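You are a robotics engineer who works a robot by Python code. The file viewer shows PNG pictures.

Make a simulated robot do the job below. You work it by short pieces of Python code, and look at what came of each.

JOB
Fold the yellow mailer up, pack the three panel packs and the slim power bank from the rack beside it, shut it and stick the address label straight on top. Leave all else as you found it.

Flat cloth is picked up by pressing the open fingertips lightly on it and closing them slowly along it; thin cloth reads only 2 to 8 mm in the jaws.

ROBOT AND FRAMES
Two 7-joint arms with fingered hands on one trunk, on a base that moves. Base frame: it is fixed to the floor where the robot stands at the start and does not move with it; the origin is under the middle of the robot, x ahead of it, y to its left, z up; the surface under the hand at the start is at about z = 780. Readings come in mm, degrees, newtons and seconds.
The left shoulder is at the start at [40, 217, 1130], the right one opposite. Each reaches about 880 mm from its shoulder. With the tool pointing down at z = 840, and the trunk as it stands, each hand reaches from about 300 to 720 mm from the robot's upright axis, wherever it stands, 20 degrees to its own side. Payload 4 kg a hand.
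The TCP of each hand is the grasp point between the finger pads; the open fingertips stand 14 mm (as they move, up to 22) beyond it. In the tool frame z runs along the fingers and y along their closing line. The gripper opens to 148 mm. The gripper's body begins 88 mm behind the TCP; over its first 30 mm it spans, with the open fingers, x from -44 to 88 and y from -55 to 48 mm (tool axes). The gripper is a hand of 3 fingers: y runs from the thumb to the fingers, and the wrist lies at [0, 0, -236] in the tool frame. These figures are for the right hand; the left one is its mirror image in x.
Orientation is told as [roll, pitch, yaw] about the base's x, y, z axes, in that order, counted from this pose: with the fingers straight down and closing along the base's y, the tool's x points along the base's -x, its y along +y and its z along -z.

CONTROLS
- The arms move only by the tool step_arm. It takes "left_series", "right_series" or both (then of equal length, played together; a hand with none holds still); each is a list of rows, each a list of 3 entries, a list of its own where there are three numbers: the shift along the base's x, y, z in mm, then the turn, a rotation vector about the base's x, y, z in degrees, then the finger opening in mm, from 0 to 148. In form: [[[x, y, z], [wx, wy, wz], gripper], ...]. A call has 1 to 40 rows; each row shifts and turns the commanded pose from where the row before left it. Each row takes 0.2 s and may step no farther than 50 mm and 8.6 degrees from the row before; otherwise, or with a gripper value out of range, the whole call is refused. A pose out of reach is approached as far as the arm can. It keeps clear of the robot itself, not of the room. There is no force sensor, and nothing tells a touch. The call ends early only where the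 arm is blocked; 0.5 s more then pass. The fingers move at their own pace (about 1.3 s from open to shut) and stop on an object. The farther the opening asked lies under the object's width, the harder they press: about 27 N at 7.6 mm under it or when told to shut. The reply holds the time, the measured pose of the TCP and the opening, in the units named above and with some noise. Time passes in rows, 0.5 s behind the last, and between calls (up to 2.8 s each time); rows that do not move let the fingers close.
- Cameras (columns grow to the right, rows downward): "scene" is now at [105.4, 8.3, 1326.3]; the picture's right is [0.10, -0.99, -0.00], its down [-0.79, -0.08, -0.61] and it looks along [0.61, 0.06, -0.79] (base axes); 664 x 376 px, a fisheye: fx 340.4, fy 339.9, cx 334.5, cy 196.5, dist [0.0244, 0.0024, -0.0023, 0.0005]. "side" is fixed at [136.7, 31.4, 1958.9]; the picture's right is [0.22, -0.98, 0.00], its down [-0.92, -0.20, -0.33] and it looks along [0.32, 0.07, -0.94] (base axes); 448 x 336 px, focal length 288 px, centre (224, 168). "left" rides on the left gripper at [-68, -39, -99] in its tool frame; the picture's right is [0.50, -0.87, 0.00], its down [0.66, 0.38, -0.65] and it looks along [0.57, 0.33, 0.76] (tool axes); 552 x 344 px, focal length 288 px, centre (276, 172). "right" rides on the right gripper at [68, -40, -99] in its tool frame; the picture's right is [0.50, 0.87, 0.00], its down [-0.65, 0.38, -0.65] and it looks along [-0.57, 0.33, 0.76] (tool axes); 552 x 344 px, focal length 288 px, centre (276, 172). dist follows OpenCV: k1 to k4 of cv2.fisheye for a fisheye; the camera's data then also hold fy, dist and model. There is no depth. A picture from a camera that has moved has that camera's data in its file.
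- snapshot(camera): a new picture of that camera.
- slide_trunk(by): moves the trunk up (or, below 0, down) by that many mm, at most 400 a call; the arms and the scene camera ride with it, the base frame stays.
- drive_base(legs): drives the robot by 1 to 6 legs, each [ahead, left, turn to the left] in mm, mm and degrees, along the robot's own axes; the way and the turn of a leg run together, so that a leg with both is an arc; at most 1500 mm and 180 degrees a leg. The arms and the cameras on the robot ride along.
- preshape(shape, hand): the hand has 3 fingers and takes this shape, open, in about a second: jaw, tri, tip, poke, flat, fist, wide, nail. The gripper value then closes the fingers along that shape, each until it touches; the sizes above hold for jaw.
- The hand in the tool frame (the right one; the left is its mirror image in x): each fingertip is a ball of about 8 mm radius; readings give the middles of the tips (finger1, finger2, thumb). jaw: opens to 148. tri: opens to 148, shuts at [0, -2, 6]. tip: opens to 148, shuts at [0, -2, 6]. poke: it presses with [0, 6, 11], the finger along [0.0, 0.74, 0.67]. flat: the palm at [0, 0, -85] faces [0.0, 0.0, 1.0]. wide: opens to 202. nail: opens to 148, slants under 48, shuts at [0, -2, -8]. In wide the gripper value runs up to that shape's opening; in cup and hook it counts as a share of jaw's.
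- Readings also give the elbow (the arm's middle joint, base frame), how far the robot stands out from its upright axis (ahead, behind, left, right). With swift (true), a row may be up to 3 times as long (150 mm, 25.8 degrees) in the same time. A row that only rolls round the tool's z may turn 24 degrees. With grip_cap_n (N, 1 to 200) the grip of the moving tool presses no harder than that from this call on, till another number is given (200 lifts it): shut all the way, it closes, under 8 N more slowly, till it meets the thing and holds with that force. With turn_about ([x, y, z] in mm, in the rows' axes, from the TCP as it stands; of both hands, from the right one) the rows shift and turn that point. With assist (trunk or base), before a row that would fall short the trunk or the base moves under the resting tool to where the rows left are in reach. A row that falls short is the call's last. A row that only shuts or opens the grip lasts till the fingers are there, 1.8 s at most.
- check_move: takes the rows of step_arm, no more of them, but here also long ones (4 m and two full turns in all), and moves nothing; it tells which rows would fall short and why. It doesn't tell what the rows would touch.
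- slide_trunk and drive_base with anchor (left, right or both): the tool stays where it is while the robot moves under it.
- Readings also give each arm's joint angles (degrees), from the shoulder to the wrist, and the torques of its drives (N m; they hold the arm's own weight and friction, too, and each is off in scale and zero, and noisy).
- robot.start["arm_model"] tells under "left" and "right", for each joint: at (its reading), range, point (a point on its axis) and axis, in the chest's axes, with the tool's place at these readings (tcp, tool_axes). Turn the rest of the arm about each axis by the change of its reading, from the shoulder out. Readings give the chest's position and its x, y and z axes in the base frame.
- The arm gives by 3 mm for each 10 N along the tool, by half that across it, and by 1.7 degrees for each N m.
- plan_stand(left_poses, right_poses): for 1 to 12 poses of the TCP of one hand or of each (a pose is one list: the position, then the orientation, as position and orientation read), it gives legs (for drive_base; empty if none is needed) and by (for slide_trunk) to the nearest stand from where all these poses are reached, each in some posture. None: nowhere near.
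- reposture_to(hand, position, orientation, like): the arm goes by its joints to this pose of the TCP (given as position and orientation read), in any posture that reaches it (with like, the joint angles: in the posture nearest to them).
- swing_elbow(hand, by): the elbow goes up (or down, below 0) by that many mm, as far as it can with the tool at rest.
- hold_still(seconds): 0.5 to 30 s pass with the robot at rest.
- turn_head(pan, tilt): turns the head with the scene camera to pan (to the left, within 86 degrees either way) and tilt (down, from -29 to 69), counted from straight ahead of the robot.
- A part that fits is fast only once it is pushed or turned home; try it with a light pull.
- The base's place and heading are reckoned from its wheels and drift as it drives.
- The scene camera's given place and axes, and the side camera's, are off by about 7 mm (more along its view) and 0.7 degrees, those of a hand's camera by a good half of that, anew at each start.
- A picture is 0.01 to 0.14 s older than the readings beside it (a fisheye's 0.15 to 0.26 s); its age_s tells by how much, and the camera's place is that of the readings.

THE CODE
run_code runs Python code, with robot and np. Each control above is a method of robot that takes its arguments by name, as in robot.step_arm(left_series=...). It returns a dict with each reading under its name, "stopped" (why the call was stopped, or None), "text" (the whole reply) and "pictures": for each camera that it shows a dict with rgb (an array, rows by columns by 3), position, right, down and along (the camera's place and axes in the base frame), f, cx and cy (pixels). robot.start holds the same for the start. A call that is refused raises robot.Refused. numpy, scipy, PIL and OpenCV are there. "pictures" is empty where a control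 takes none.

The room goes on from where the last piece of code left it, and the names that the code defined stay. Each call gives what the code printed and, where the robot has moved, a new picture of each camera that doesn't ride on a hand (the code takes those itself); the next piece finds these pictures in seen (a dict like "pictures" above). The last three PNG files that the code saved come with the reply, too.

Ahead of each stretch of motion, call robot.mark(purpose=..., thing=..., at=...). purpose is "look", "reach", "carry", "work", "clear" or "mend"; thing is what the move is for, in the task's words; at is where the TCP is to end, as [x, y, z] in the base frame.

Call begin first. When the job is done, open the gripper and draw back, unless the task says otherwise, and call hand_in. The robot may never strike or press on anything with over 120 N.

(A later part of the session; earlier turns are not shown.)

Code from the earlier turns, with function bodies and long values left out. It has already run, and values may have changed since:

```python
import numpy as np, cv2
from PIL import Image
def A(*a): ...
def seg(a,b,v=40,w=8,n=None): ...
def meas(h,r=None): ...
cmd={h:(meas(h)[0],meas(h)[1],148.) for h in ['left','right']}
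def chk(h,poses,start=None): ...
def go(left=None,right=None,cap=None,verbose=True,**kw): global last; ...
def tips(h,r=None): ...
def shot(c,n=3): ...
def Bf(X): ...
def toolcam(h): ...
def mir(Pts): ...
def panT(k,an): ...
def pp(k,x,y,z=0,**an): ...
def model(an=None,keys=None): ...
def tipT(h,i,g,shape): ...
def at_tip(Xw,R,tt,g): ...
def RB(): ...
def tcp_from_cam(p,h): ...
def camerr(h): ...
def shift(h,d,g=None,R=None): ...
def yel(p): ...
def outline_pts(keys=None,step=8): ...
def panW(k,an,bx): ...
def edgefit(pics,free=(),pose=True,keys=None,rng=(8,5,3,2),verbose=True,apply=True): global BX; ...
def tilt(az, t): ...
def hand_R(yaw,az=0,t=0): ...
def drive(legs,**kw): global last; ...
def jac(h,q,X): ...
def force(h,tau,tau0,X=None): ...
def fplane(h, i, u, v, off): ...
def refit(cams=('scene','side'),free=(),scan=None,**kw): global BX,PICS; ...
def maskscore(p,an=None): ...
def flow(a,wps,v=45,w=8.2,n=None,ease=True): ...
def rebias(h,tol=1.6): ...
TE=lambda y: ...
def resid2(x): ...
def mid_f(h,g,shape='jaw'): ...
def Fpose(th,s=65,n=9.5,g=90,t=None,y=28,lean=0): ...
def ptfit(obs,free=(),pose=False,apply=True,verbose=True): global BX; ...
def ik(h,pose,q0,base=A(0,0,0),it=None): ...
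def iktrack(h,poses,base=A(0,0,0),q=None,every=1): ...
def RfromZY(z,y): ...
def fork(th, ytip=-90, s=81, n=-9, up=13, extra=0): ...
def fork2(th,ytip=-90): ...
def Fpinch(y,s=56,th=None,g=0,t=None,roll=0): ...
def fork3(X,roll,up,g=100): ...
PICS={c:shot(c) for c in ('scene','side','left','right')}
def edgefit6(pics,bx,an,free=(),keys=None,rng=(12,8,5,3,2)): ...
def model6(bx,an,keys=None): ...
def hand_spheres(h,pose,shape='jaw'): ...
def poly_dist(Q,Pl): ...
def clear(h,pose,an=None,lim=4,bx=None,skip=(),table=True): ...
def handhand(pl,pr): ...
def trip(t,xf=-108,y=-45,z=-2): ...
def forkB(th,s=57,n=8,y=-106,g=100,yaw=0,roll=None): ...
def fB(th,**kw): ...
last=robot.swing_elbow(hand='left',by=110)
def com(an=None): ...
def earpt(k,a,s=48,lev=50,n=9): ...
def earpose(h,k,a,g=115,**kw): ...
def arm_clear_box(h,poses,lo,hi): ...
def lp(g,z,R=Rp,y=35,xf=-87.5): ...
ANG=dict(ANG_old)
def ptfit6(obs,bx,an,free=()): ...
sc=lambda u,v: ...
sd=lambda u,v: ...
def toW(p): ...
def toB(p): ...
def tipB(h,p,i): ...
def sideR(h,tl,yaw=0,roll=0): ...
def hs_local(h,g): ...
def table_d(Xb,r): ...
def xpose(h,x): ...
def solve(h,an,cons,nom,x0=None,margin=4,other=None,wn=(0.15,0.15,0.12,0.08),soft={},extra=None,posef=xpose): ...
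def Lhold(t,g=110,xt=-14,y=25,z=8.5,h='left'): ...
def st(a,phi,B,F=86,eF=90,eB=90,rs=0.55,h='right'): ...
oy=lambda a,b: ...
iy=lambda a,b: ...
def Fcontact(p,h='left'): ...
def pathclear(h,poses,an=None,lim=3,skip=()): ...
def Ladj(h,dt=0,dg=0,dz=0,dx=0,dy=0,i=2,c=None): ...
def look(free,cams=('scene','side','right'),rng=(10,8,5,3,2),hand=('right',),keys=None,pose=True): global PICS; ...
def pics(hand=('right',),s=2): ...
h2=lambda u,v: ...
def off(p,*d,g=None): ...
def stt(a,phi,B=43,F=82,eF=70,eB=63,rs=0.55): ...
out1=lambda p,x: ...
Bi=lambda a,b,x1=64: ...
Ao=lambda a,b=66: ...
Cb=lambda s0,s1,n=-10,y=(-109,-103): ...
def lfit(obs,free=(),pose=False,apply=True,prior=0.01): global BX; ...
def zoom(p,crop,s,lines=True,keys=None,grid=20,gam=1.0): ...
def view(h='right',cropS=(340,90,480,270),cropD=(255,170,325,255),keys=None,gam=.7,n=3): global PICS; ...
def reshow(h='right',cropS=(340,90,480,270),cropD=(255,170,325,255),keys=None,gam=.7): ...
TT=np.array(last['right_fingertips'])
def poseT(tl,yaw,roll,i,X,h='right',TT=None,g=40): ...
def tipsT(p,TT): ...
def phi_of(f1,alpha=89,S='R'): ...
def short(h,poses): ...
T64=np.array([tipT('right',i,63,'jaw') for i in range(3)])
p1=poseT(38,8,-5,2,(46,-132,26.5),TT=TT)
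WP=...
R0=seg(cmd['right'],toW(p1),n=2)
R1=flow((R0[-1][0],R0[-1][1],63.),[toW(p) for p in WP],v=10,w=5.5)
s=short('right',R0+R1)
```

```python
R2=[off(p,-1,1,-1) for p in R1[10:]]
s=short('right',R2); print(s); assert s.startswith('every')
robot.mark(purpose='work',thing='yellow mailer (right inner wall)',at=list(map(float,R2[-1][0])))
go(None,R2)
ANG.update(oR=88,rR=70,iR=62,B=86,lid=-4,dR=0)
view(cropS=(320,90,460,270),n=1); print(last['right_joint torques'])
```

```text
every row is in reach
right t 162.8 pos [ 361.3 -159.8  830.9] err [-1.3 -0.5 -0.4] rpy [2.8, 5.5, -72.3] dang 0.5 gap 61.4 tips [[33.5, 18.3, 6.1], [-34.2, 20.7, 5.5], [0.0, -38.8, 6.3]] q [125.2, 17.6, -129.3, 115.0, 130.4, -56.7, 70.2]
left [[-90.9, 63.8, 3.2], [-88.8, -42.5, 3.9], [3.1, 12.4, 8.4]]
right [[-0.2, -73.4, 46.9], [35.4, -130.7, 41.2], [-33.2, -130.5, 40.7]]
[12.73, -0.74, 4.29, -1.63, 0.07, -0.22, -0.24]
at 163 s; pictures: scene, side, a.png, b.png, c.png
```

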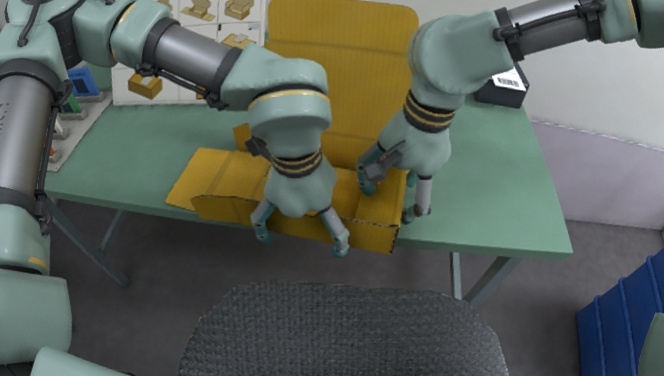

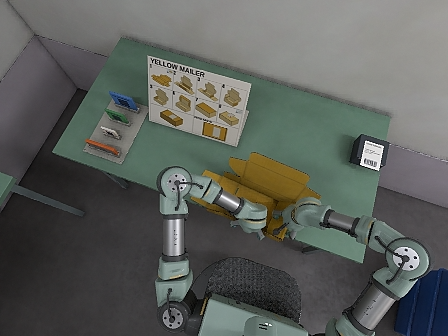

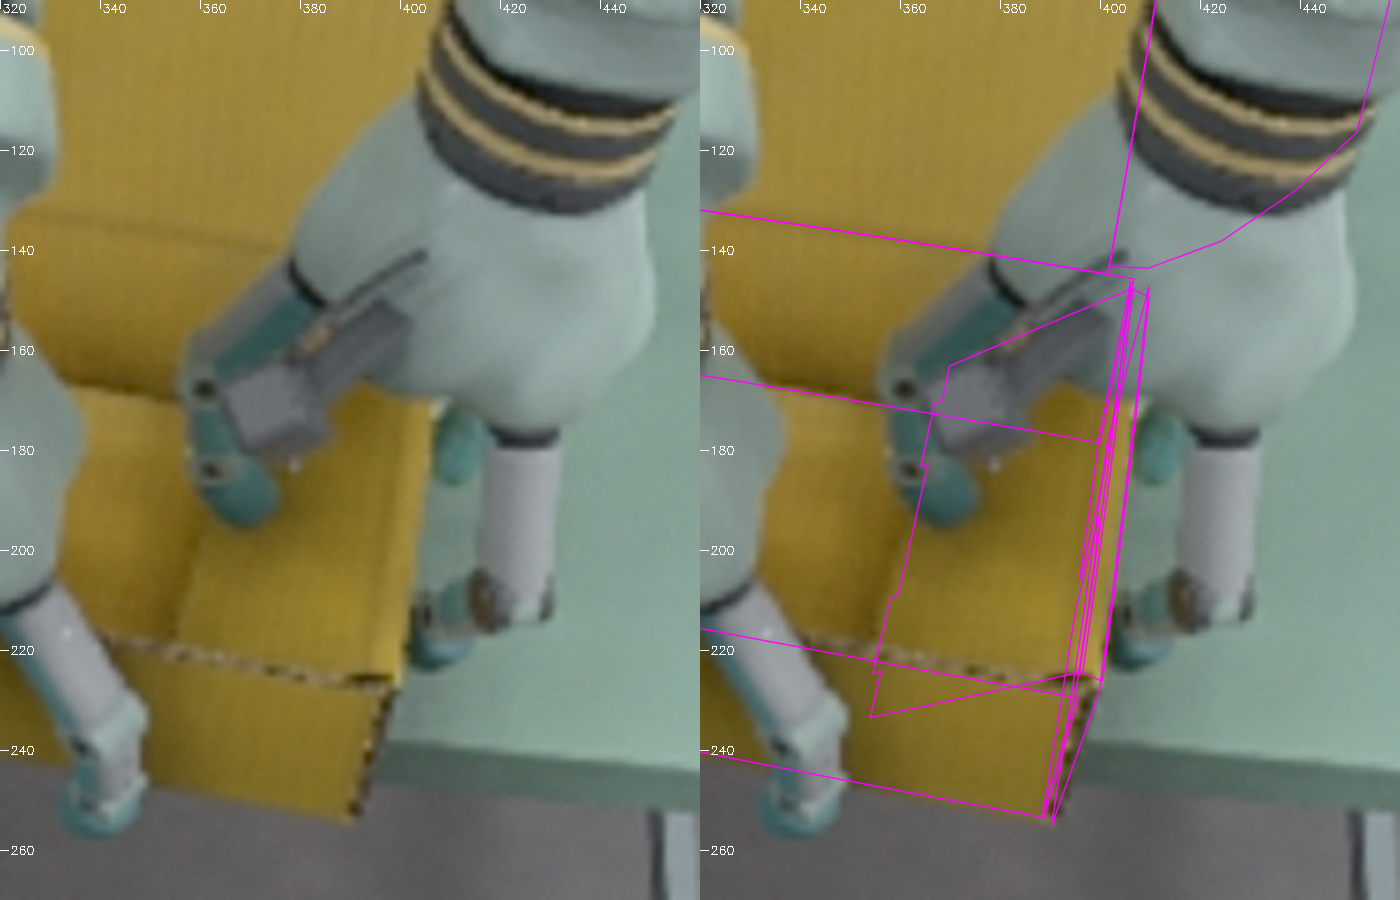

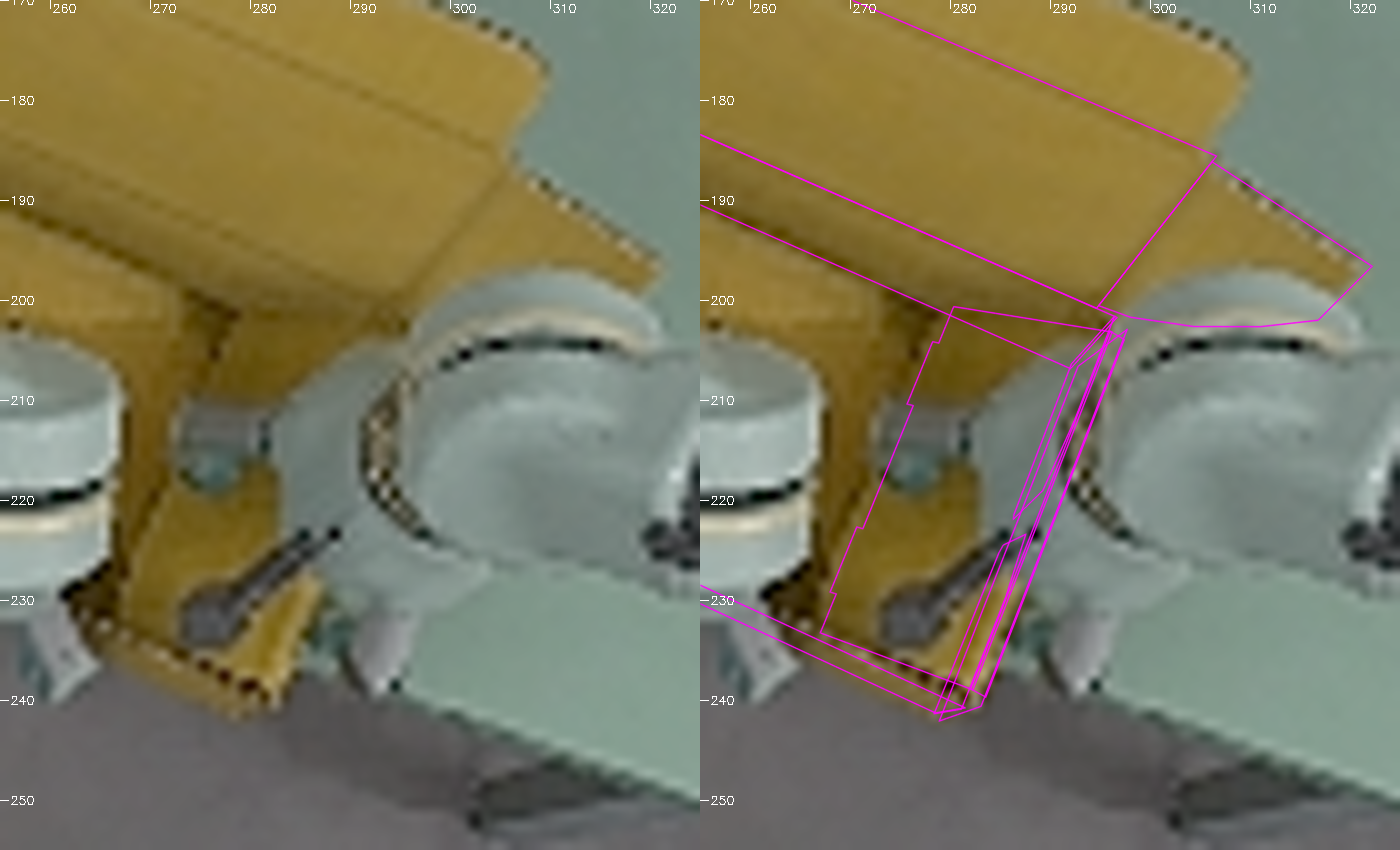

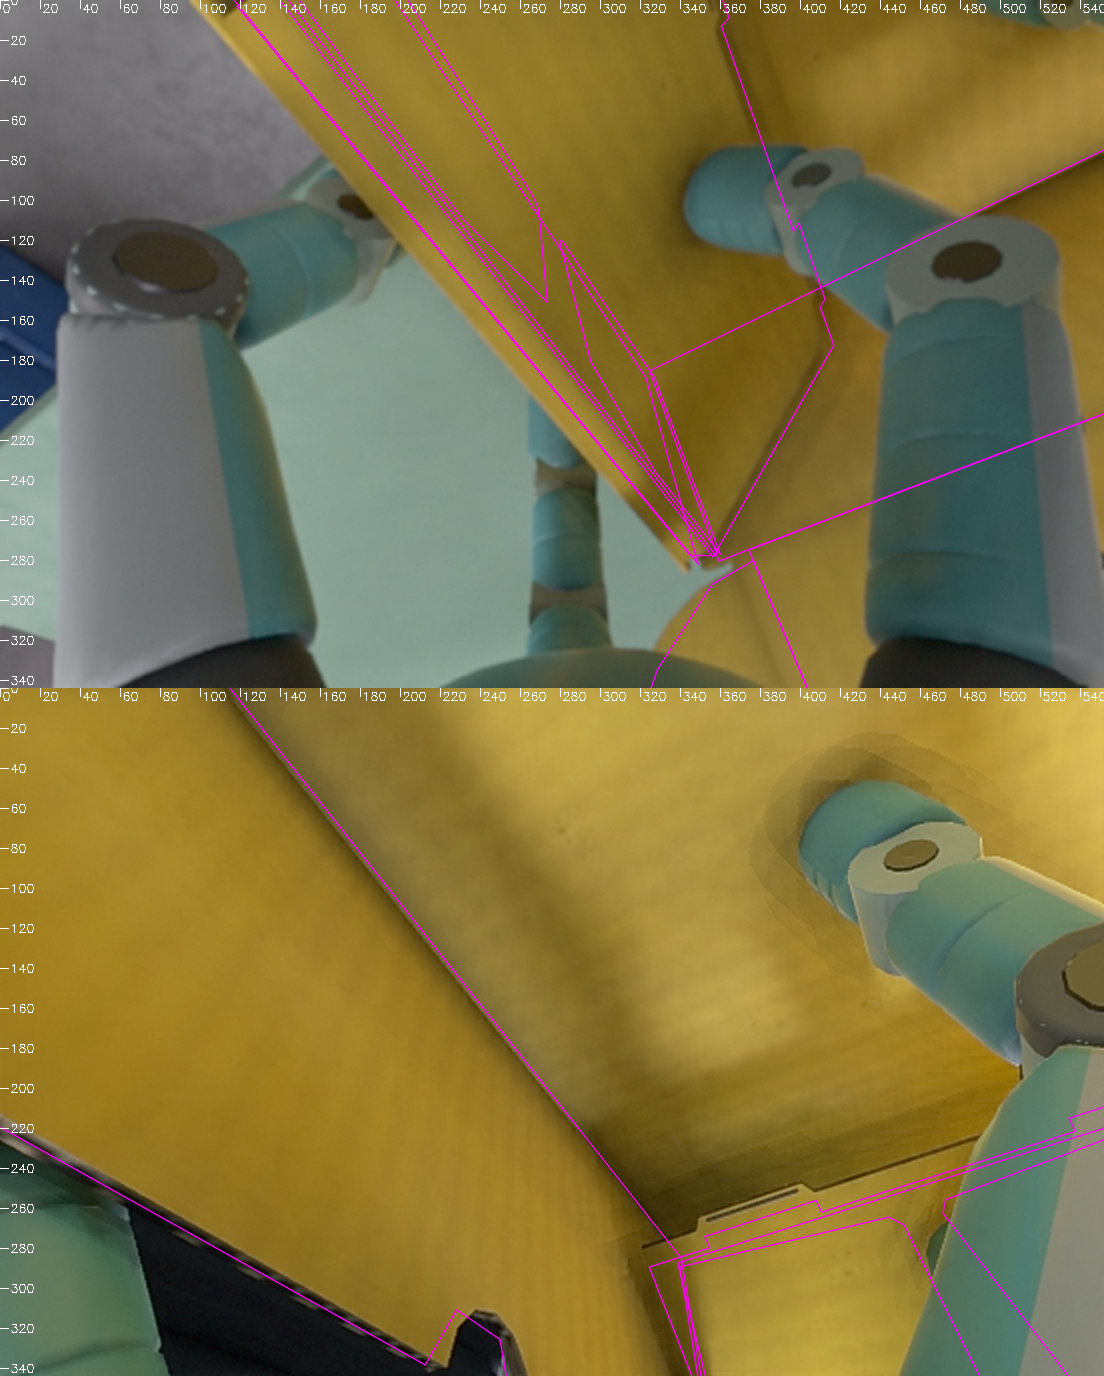

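```python
def wallpinch(g,z,x=1,yo=-130.7,tl=88,h='right',roll=30):
    R=sideR(h,tl,0,roll); sy=1 if h=='right' else -1
    m=(tipT(h,1,max(g,9),'jaw')+tipT(h,2,max(g,9),'jaw'))/2
    return (A(x,yo*sy,z)-R@m,R,float(g))
gs=np.linspace(63,0,11)[1:]; zs=np.linspace(41,25,11)[1:]; tls=np.linspace(84,89,11)[1:]
R2=[off(toW(wallpinch(g,z,tl=t)),0,0.5,0) for g,z,t in zip(gs,zs,tls)]; R2+=[R2[-1]]*2
print(np.round(Bf(cmd['right'][0])),np.round(Bf(R2[0][0])),np.round(Bf(R2[-1][0])))
s=short('right',R2); print(s); assert s.startswith('every')
robot.mark(purpose='work',thing='yellow mailer (right inner wall)',at=list(map(float,R2[-1][0])))
go(None,R2)
ANG.update(oR=90,rR=90,iR=90)
view(cropS=(320,90,460,270),n=1); print(last['right_joint torques'])
```

```text
[   2. -111.   49.] [   1. -112.   47.] [   1. -124.   31.]
every row is in reach
right t 165.8 pos [ 361.1 -168.7  817.4] err [1.8 2.7 4.1] rpy [0.9, 1.5, -72.1] dang 0.8 gap 35.4 tips [[22.7, 11.8, 4.7], [-13.5, 5.1, 2.0], [-0.3, -18.0, 1.6]] q [122.4, 16.5, -128.4, 114.4, 128.1, -61.6, 74.5]
left [[-90.8, 64.1, 2.9], [-89.1, -42.2, 4.1], [3.9, 12.2, 8.8]]
right [[1.0, -95.1, 31.5], [13.4, -129.8, 33.1], [-13.2, -130.0, 33.5]]
[11.24, 1.61, 0.6, -0.37, -0.32, -1.49, -0.17]
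at 166 s; pictures: scene, side, a.png, b.png, c.png
```

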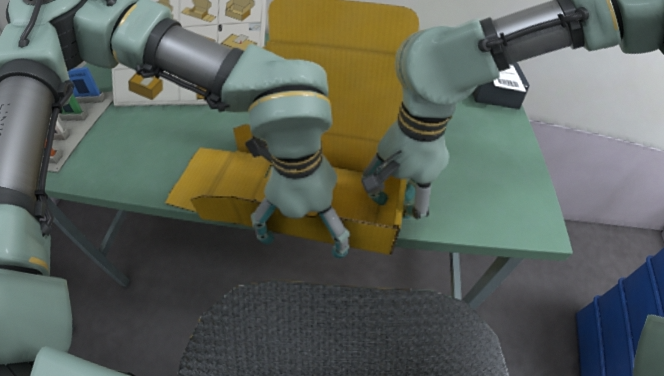

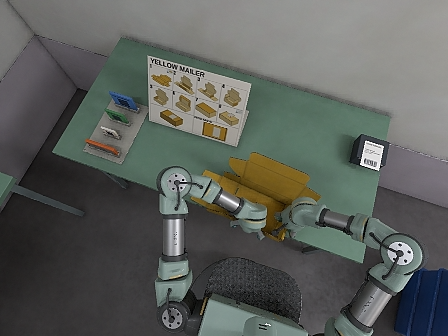

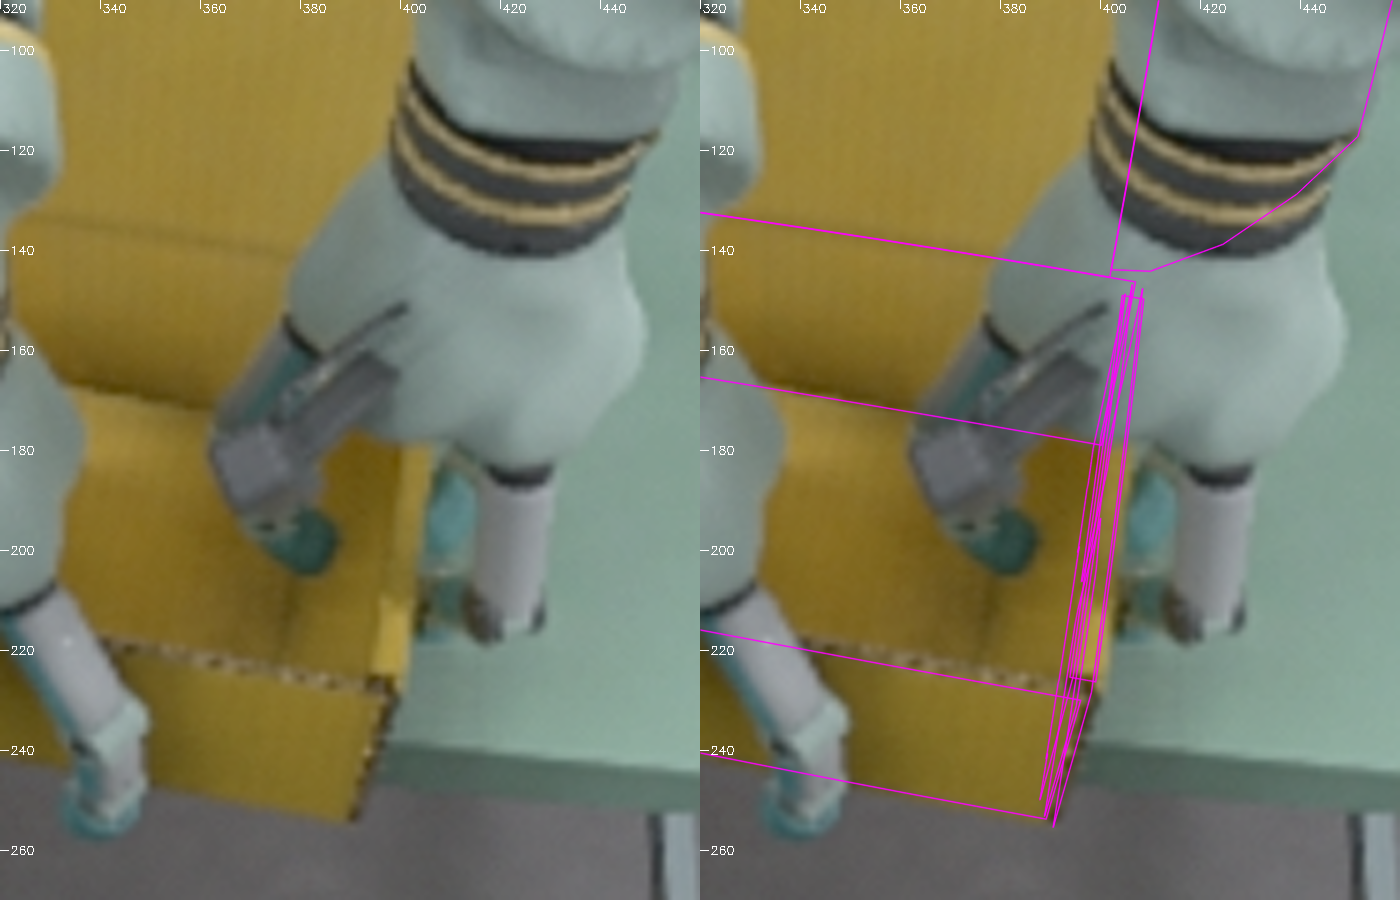

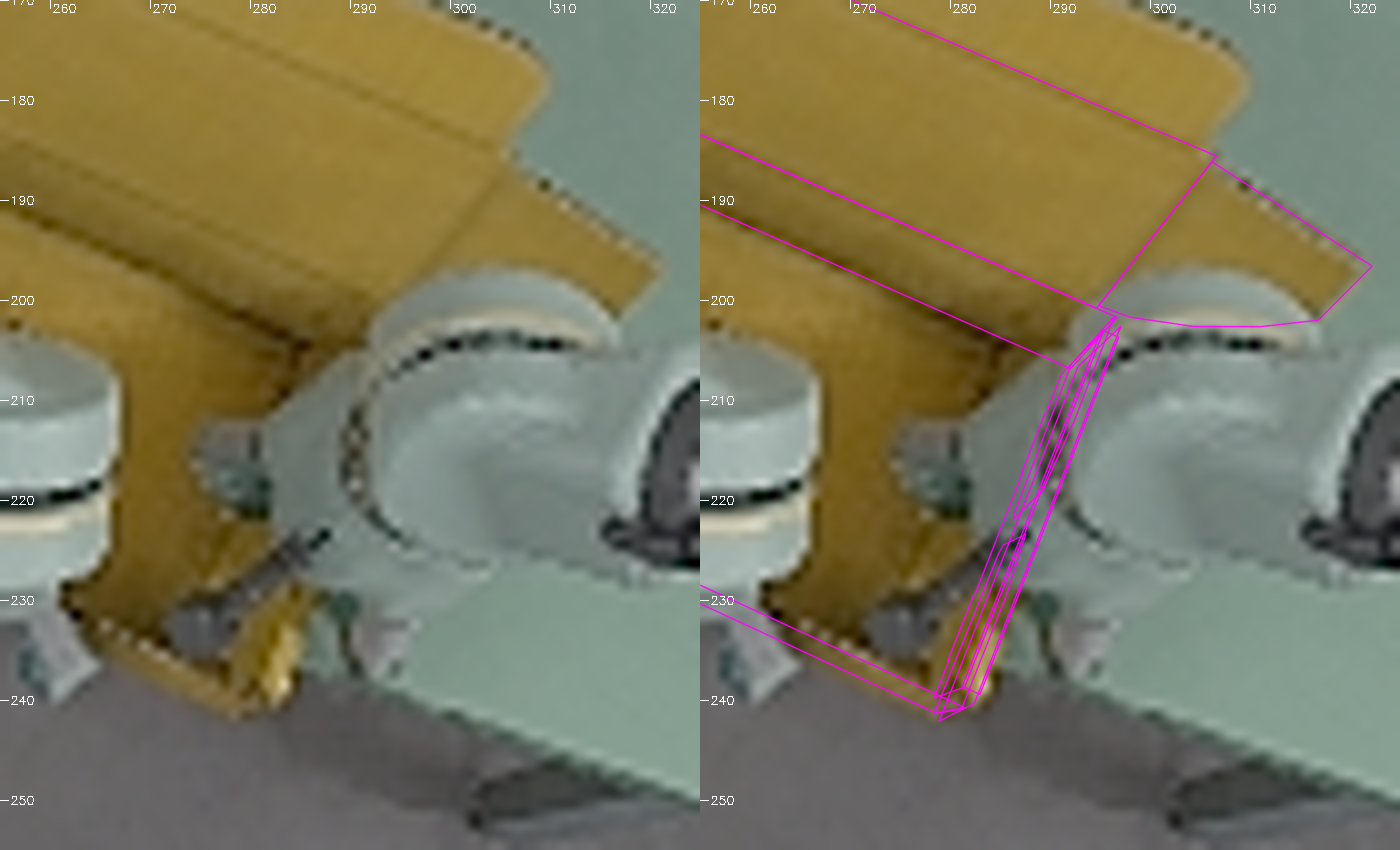

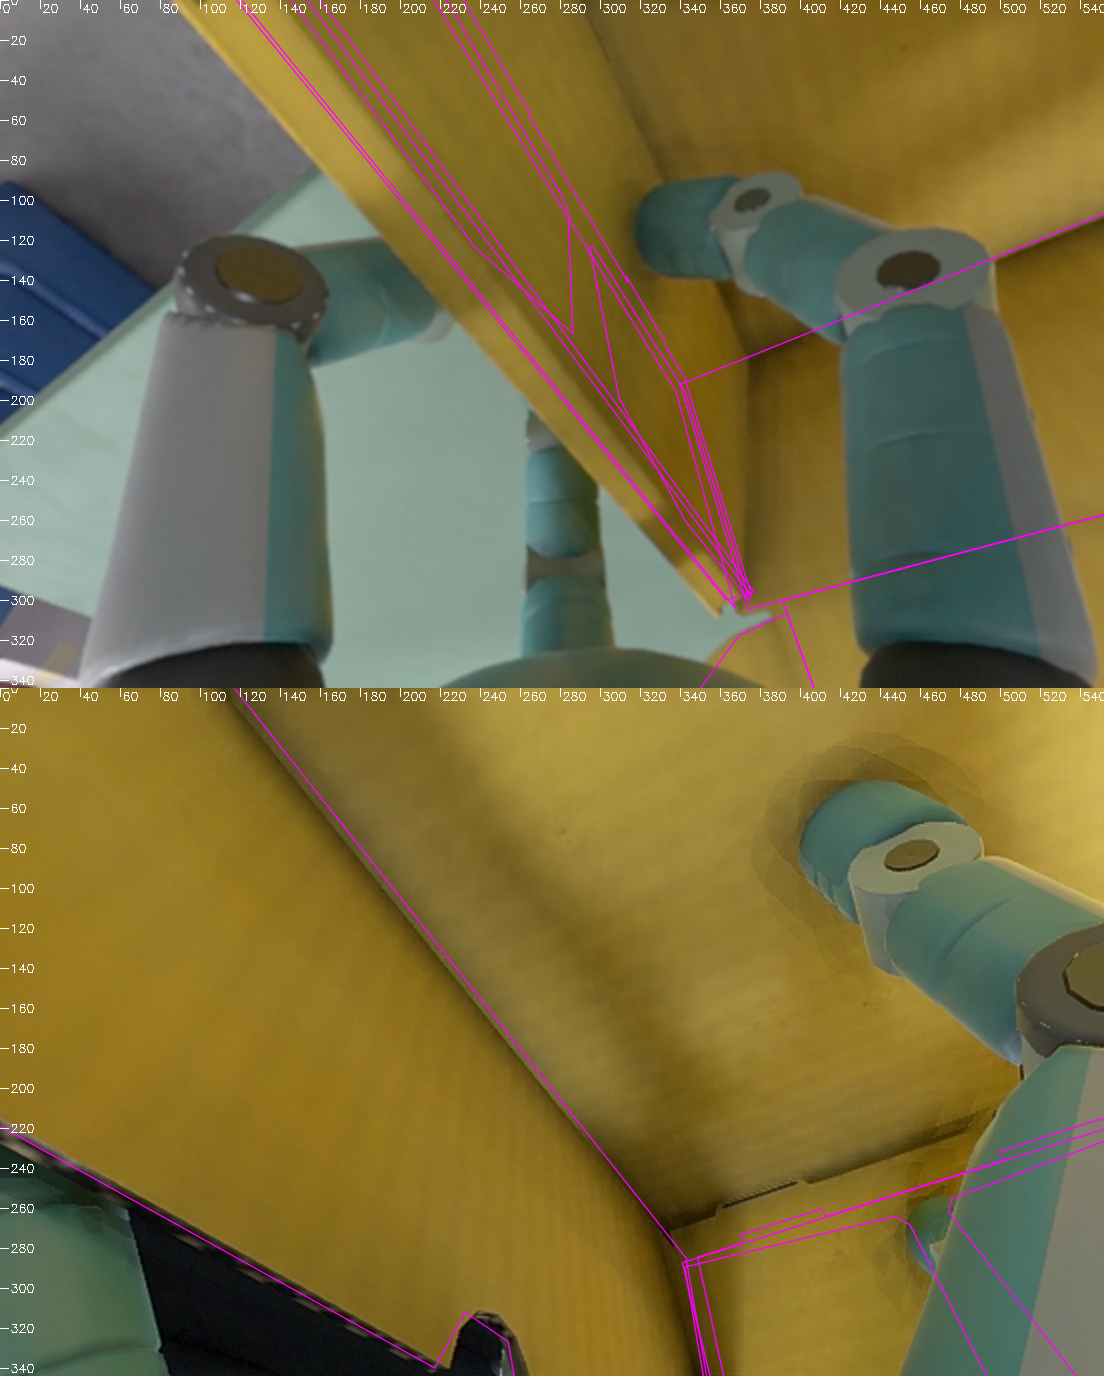

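```python
ANG.update(oR=87,rR=88,iR=79)
PICS['left']=shot('left',6); PICS['right']=shot('right',6)
Image.fromarray(np.vstack([zoom(PICS['left'],(320,195,510,300),7,False,gam=.6,grid=10),zoom(PICS['left'],(320,195,510,300),7,keys=['iR','base'],gam=.6,grid=10)])).save('a.png')
Image.fromarray(np.hstack([zoom(PICS['right'],(230,0,430,344),3,False,gam=.6),zoom(PICS['right'],(230,0,430,344),3,keys=['iR','rR','oR'],gam=.6)])).save('b.png')
```

```text
at 166 s; pictures: a.png, b.png
```

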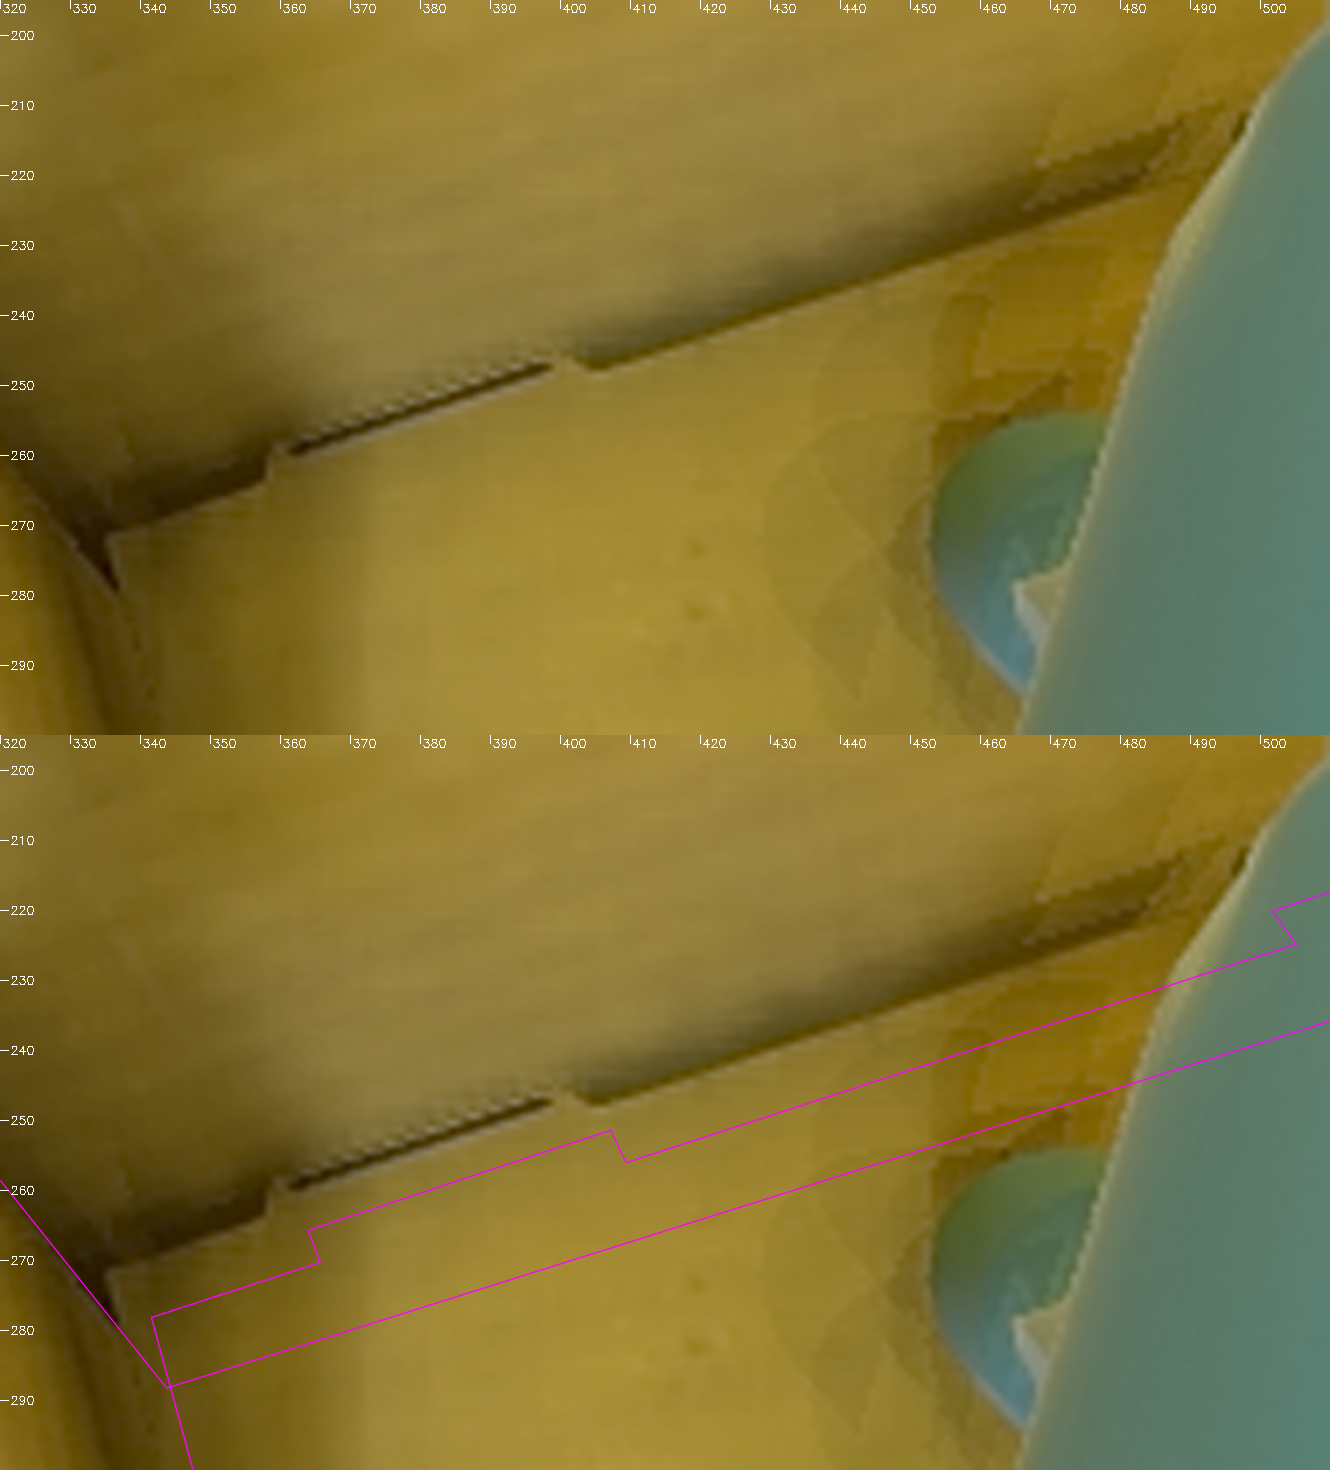

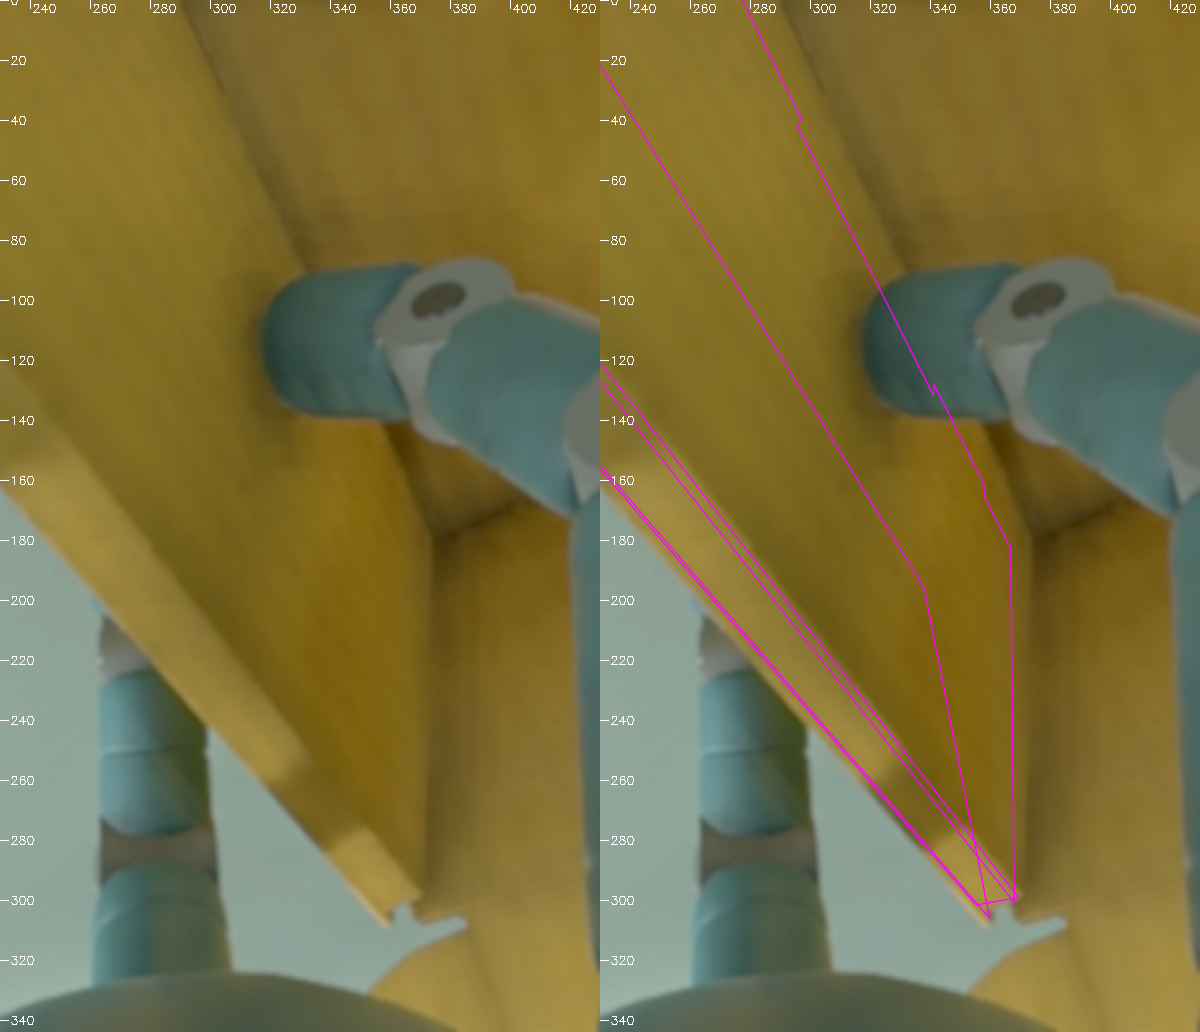

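```python
R2=seg(cmd['right'],off(cmd['right'],0,1,8),n=3); R2+=[R2[-1]]
robot.mark(purpose='work',thing='yellow mailer (right inner wall)',at=list(map(float,R2[-1][0])))
go(None,R2)
def tabview(n=2):
    global PICS
    PICS={c:shot(c,n) for c in('scene','side','right','left')}
    Image.fromarray(np.vstack([zoom(PICS['left'],(320,205,510,310),6,False,gam=.6,grid=10),zoom(PICS['left'],(320,205,510,310),6,keys=['iR','base'],gam=.6,grid=10)])).save('a.png')
    Image.fromarray(np.hstack([zoom(PICS['right'],(180,0,430,344),3,False,gam=.6),zoom(PICS['right'],(180,0,430,344),3,keys=['iR','rR','oR'],gam=.6)])).save('b.png')
    for hh in cmd: print(hh,[np.round(Bf(q),1).tolist() for q in tips(hh)])
    print(last['right_joint torques'])
ANG.update(oR=90,rR=90,iR=90)
tabview()
```

```text
right t 167.2 pos [ 359.  -170.4  818.1] err [-0.5  0.1 -3.2] rpy [0.5, 1.0, -72.2] dang 0.1 gap 27.3 tips [[13.4, 5.2, 1.7], [-7.6, 2.8, -1.1], [0.0, -9.6, -0.8]] q [122.8, 16.3, -128.5, 114.4, 129.0, -62.3, 74.6]
left [[-90.9, 63.7, 3.2], [-89.1, -44.5, 4.0], [3.9, 12.0, 9.2]]
right [[-1.7, -108.6, 34.7], [6.7, -128.1, 37.1], [-7.8, -127.7, 36.8]]
[17.63, 0.64, 6.74, -2.21, 0.06, 0.05, -0.16]
at 167 s; pictures: scene, side, a.png, b.png
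```

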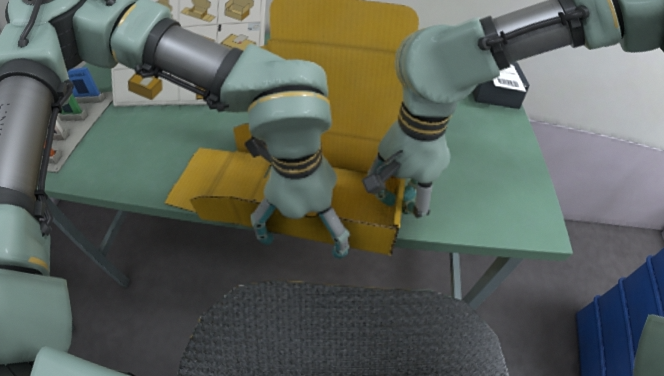

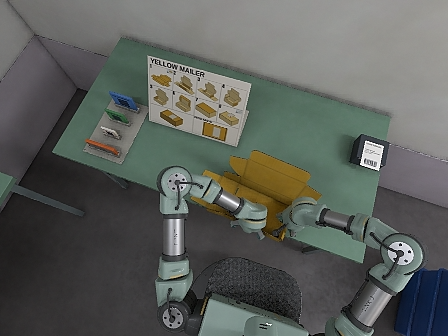

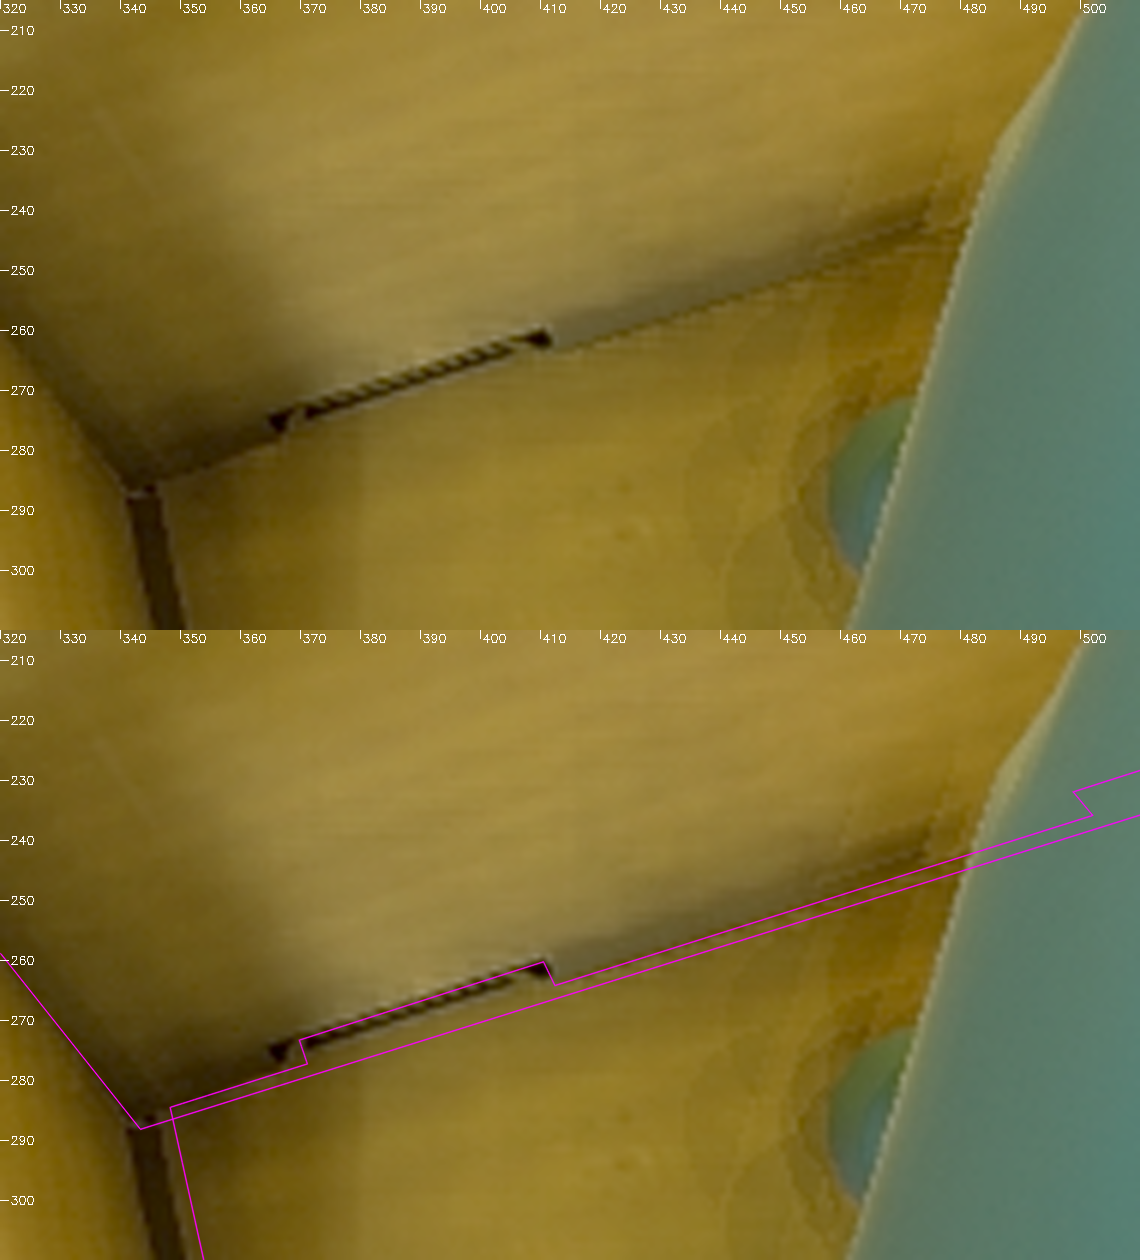

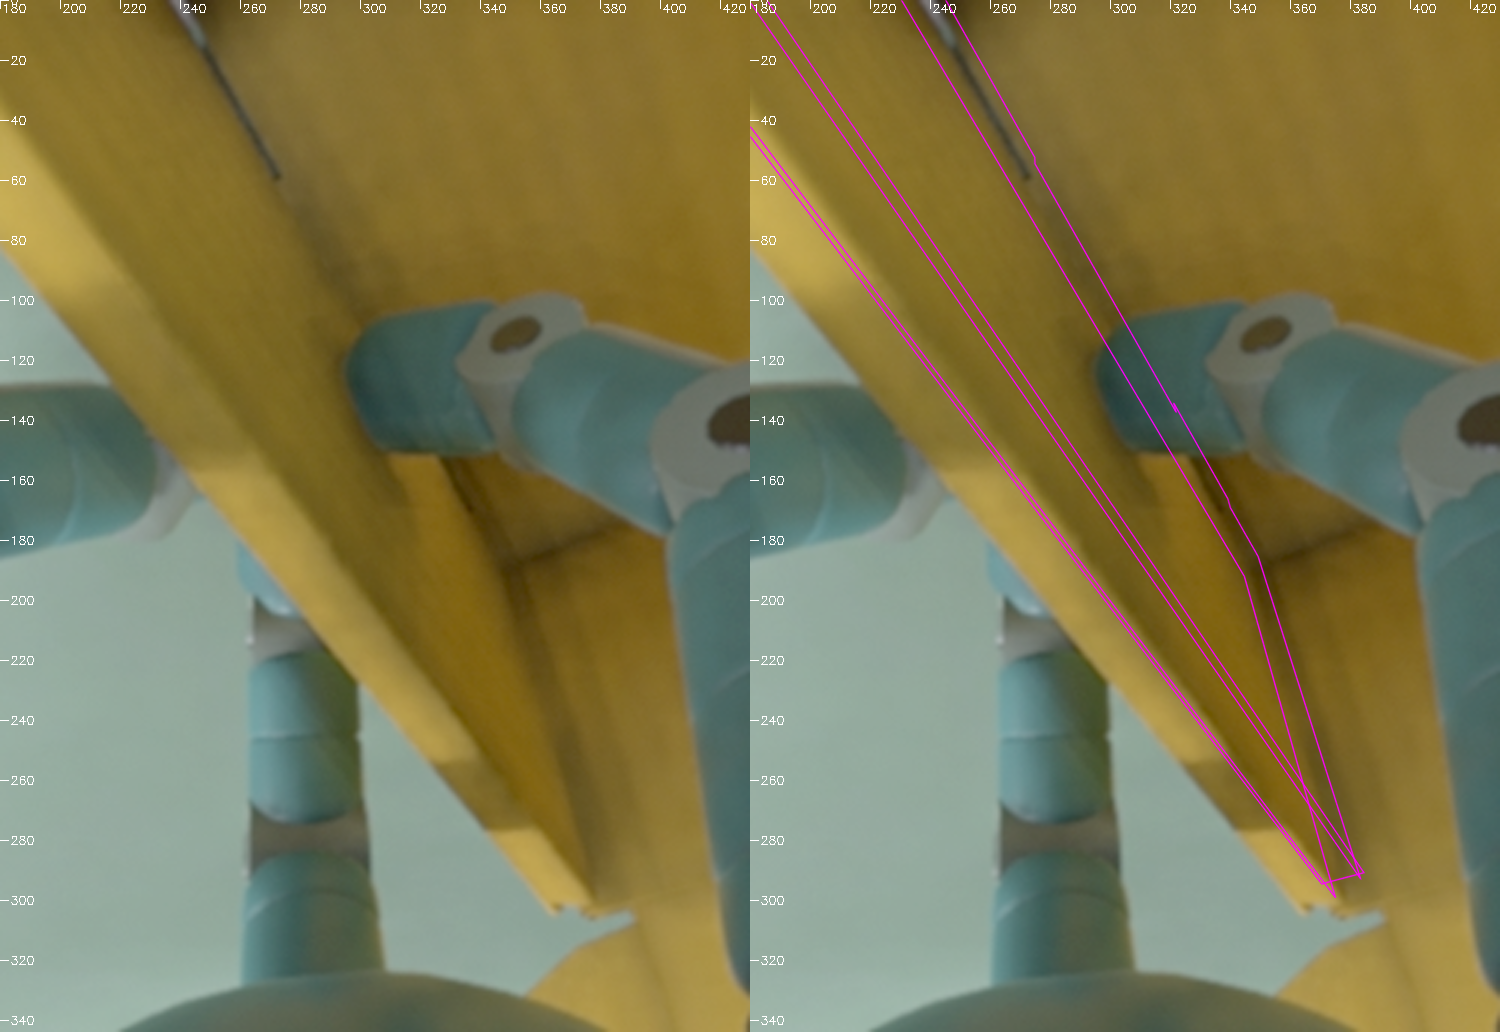

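```python
c=off(cmd['right'],0,1.5,-7)
R2=seg(cmd['right'],c,n=2)+[c]
robot.mark(purpose='work',thing='yellow mailer (right inner wall)',at=list(map(float,c[0])))
go(None,R2)
tabview()
```

```text
right t 168.0 pos [ 359.4 -170.1  818.2] err [-0.4 -1.1  3.9] rpy [0.7, 0.9, -72.1] dang 0.2 gap 24.6 tips [[13.5, 6.5, 3.3], [-6.9, 0.7, 1.2], [-0.2, -10.3, 0.6]] q [122.7, 16.3, -128.5, 114.2, 128.7, -62.3, 74.6]
left [[-91.2, 63.5, 3.2], [-89.2, -44.6, 3.9], [3.7, 11.9, 9.2]]
right [[-0.3, -107.5, 33.2], [4.9, -128.1, 34.9], [-8.0, -127.8, 35.5]]
[11.48, -0.47, 5.35, -2.77, -0.17, 0.85, -0.21]
at 168 s; pictures: scene, side, a.png, b.png
```

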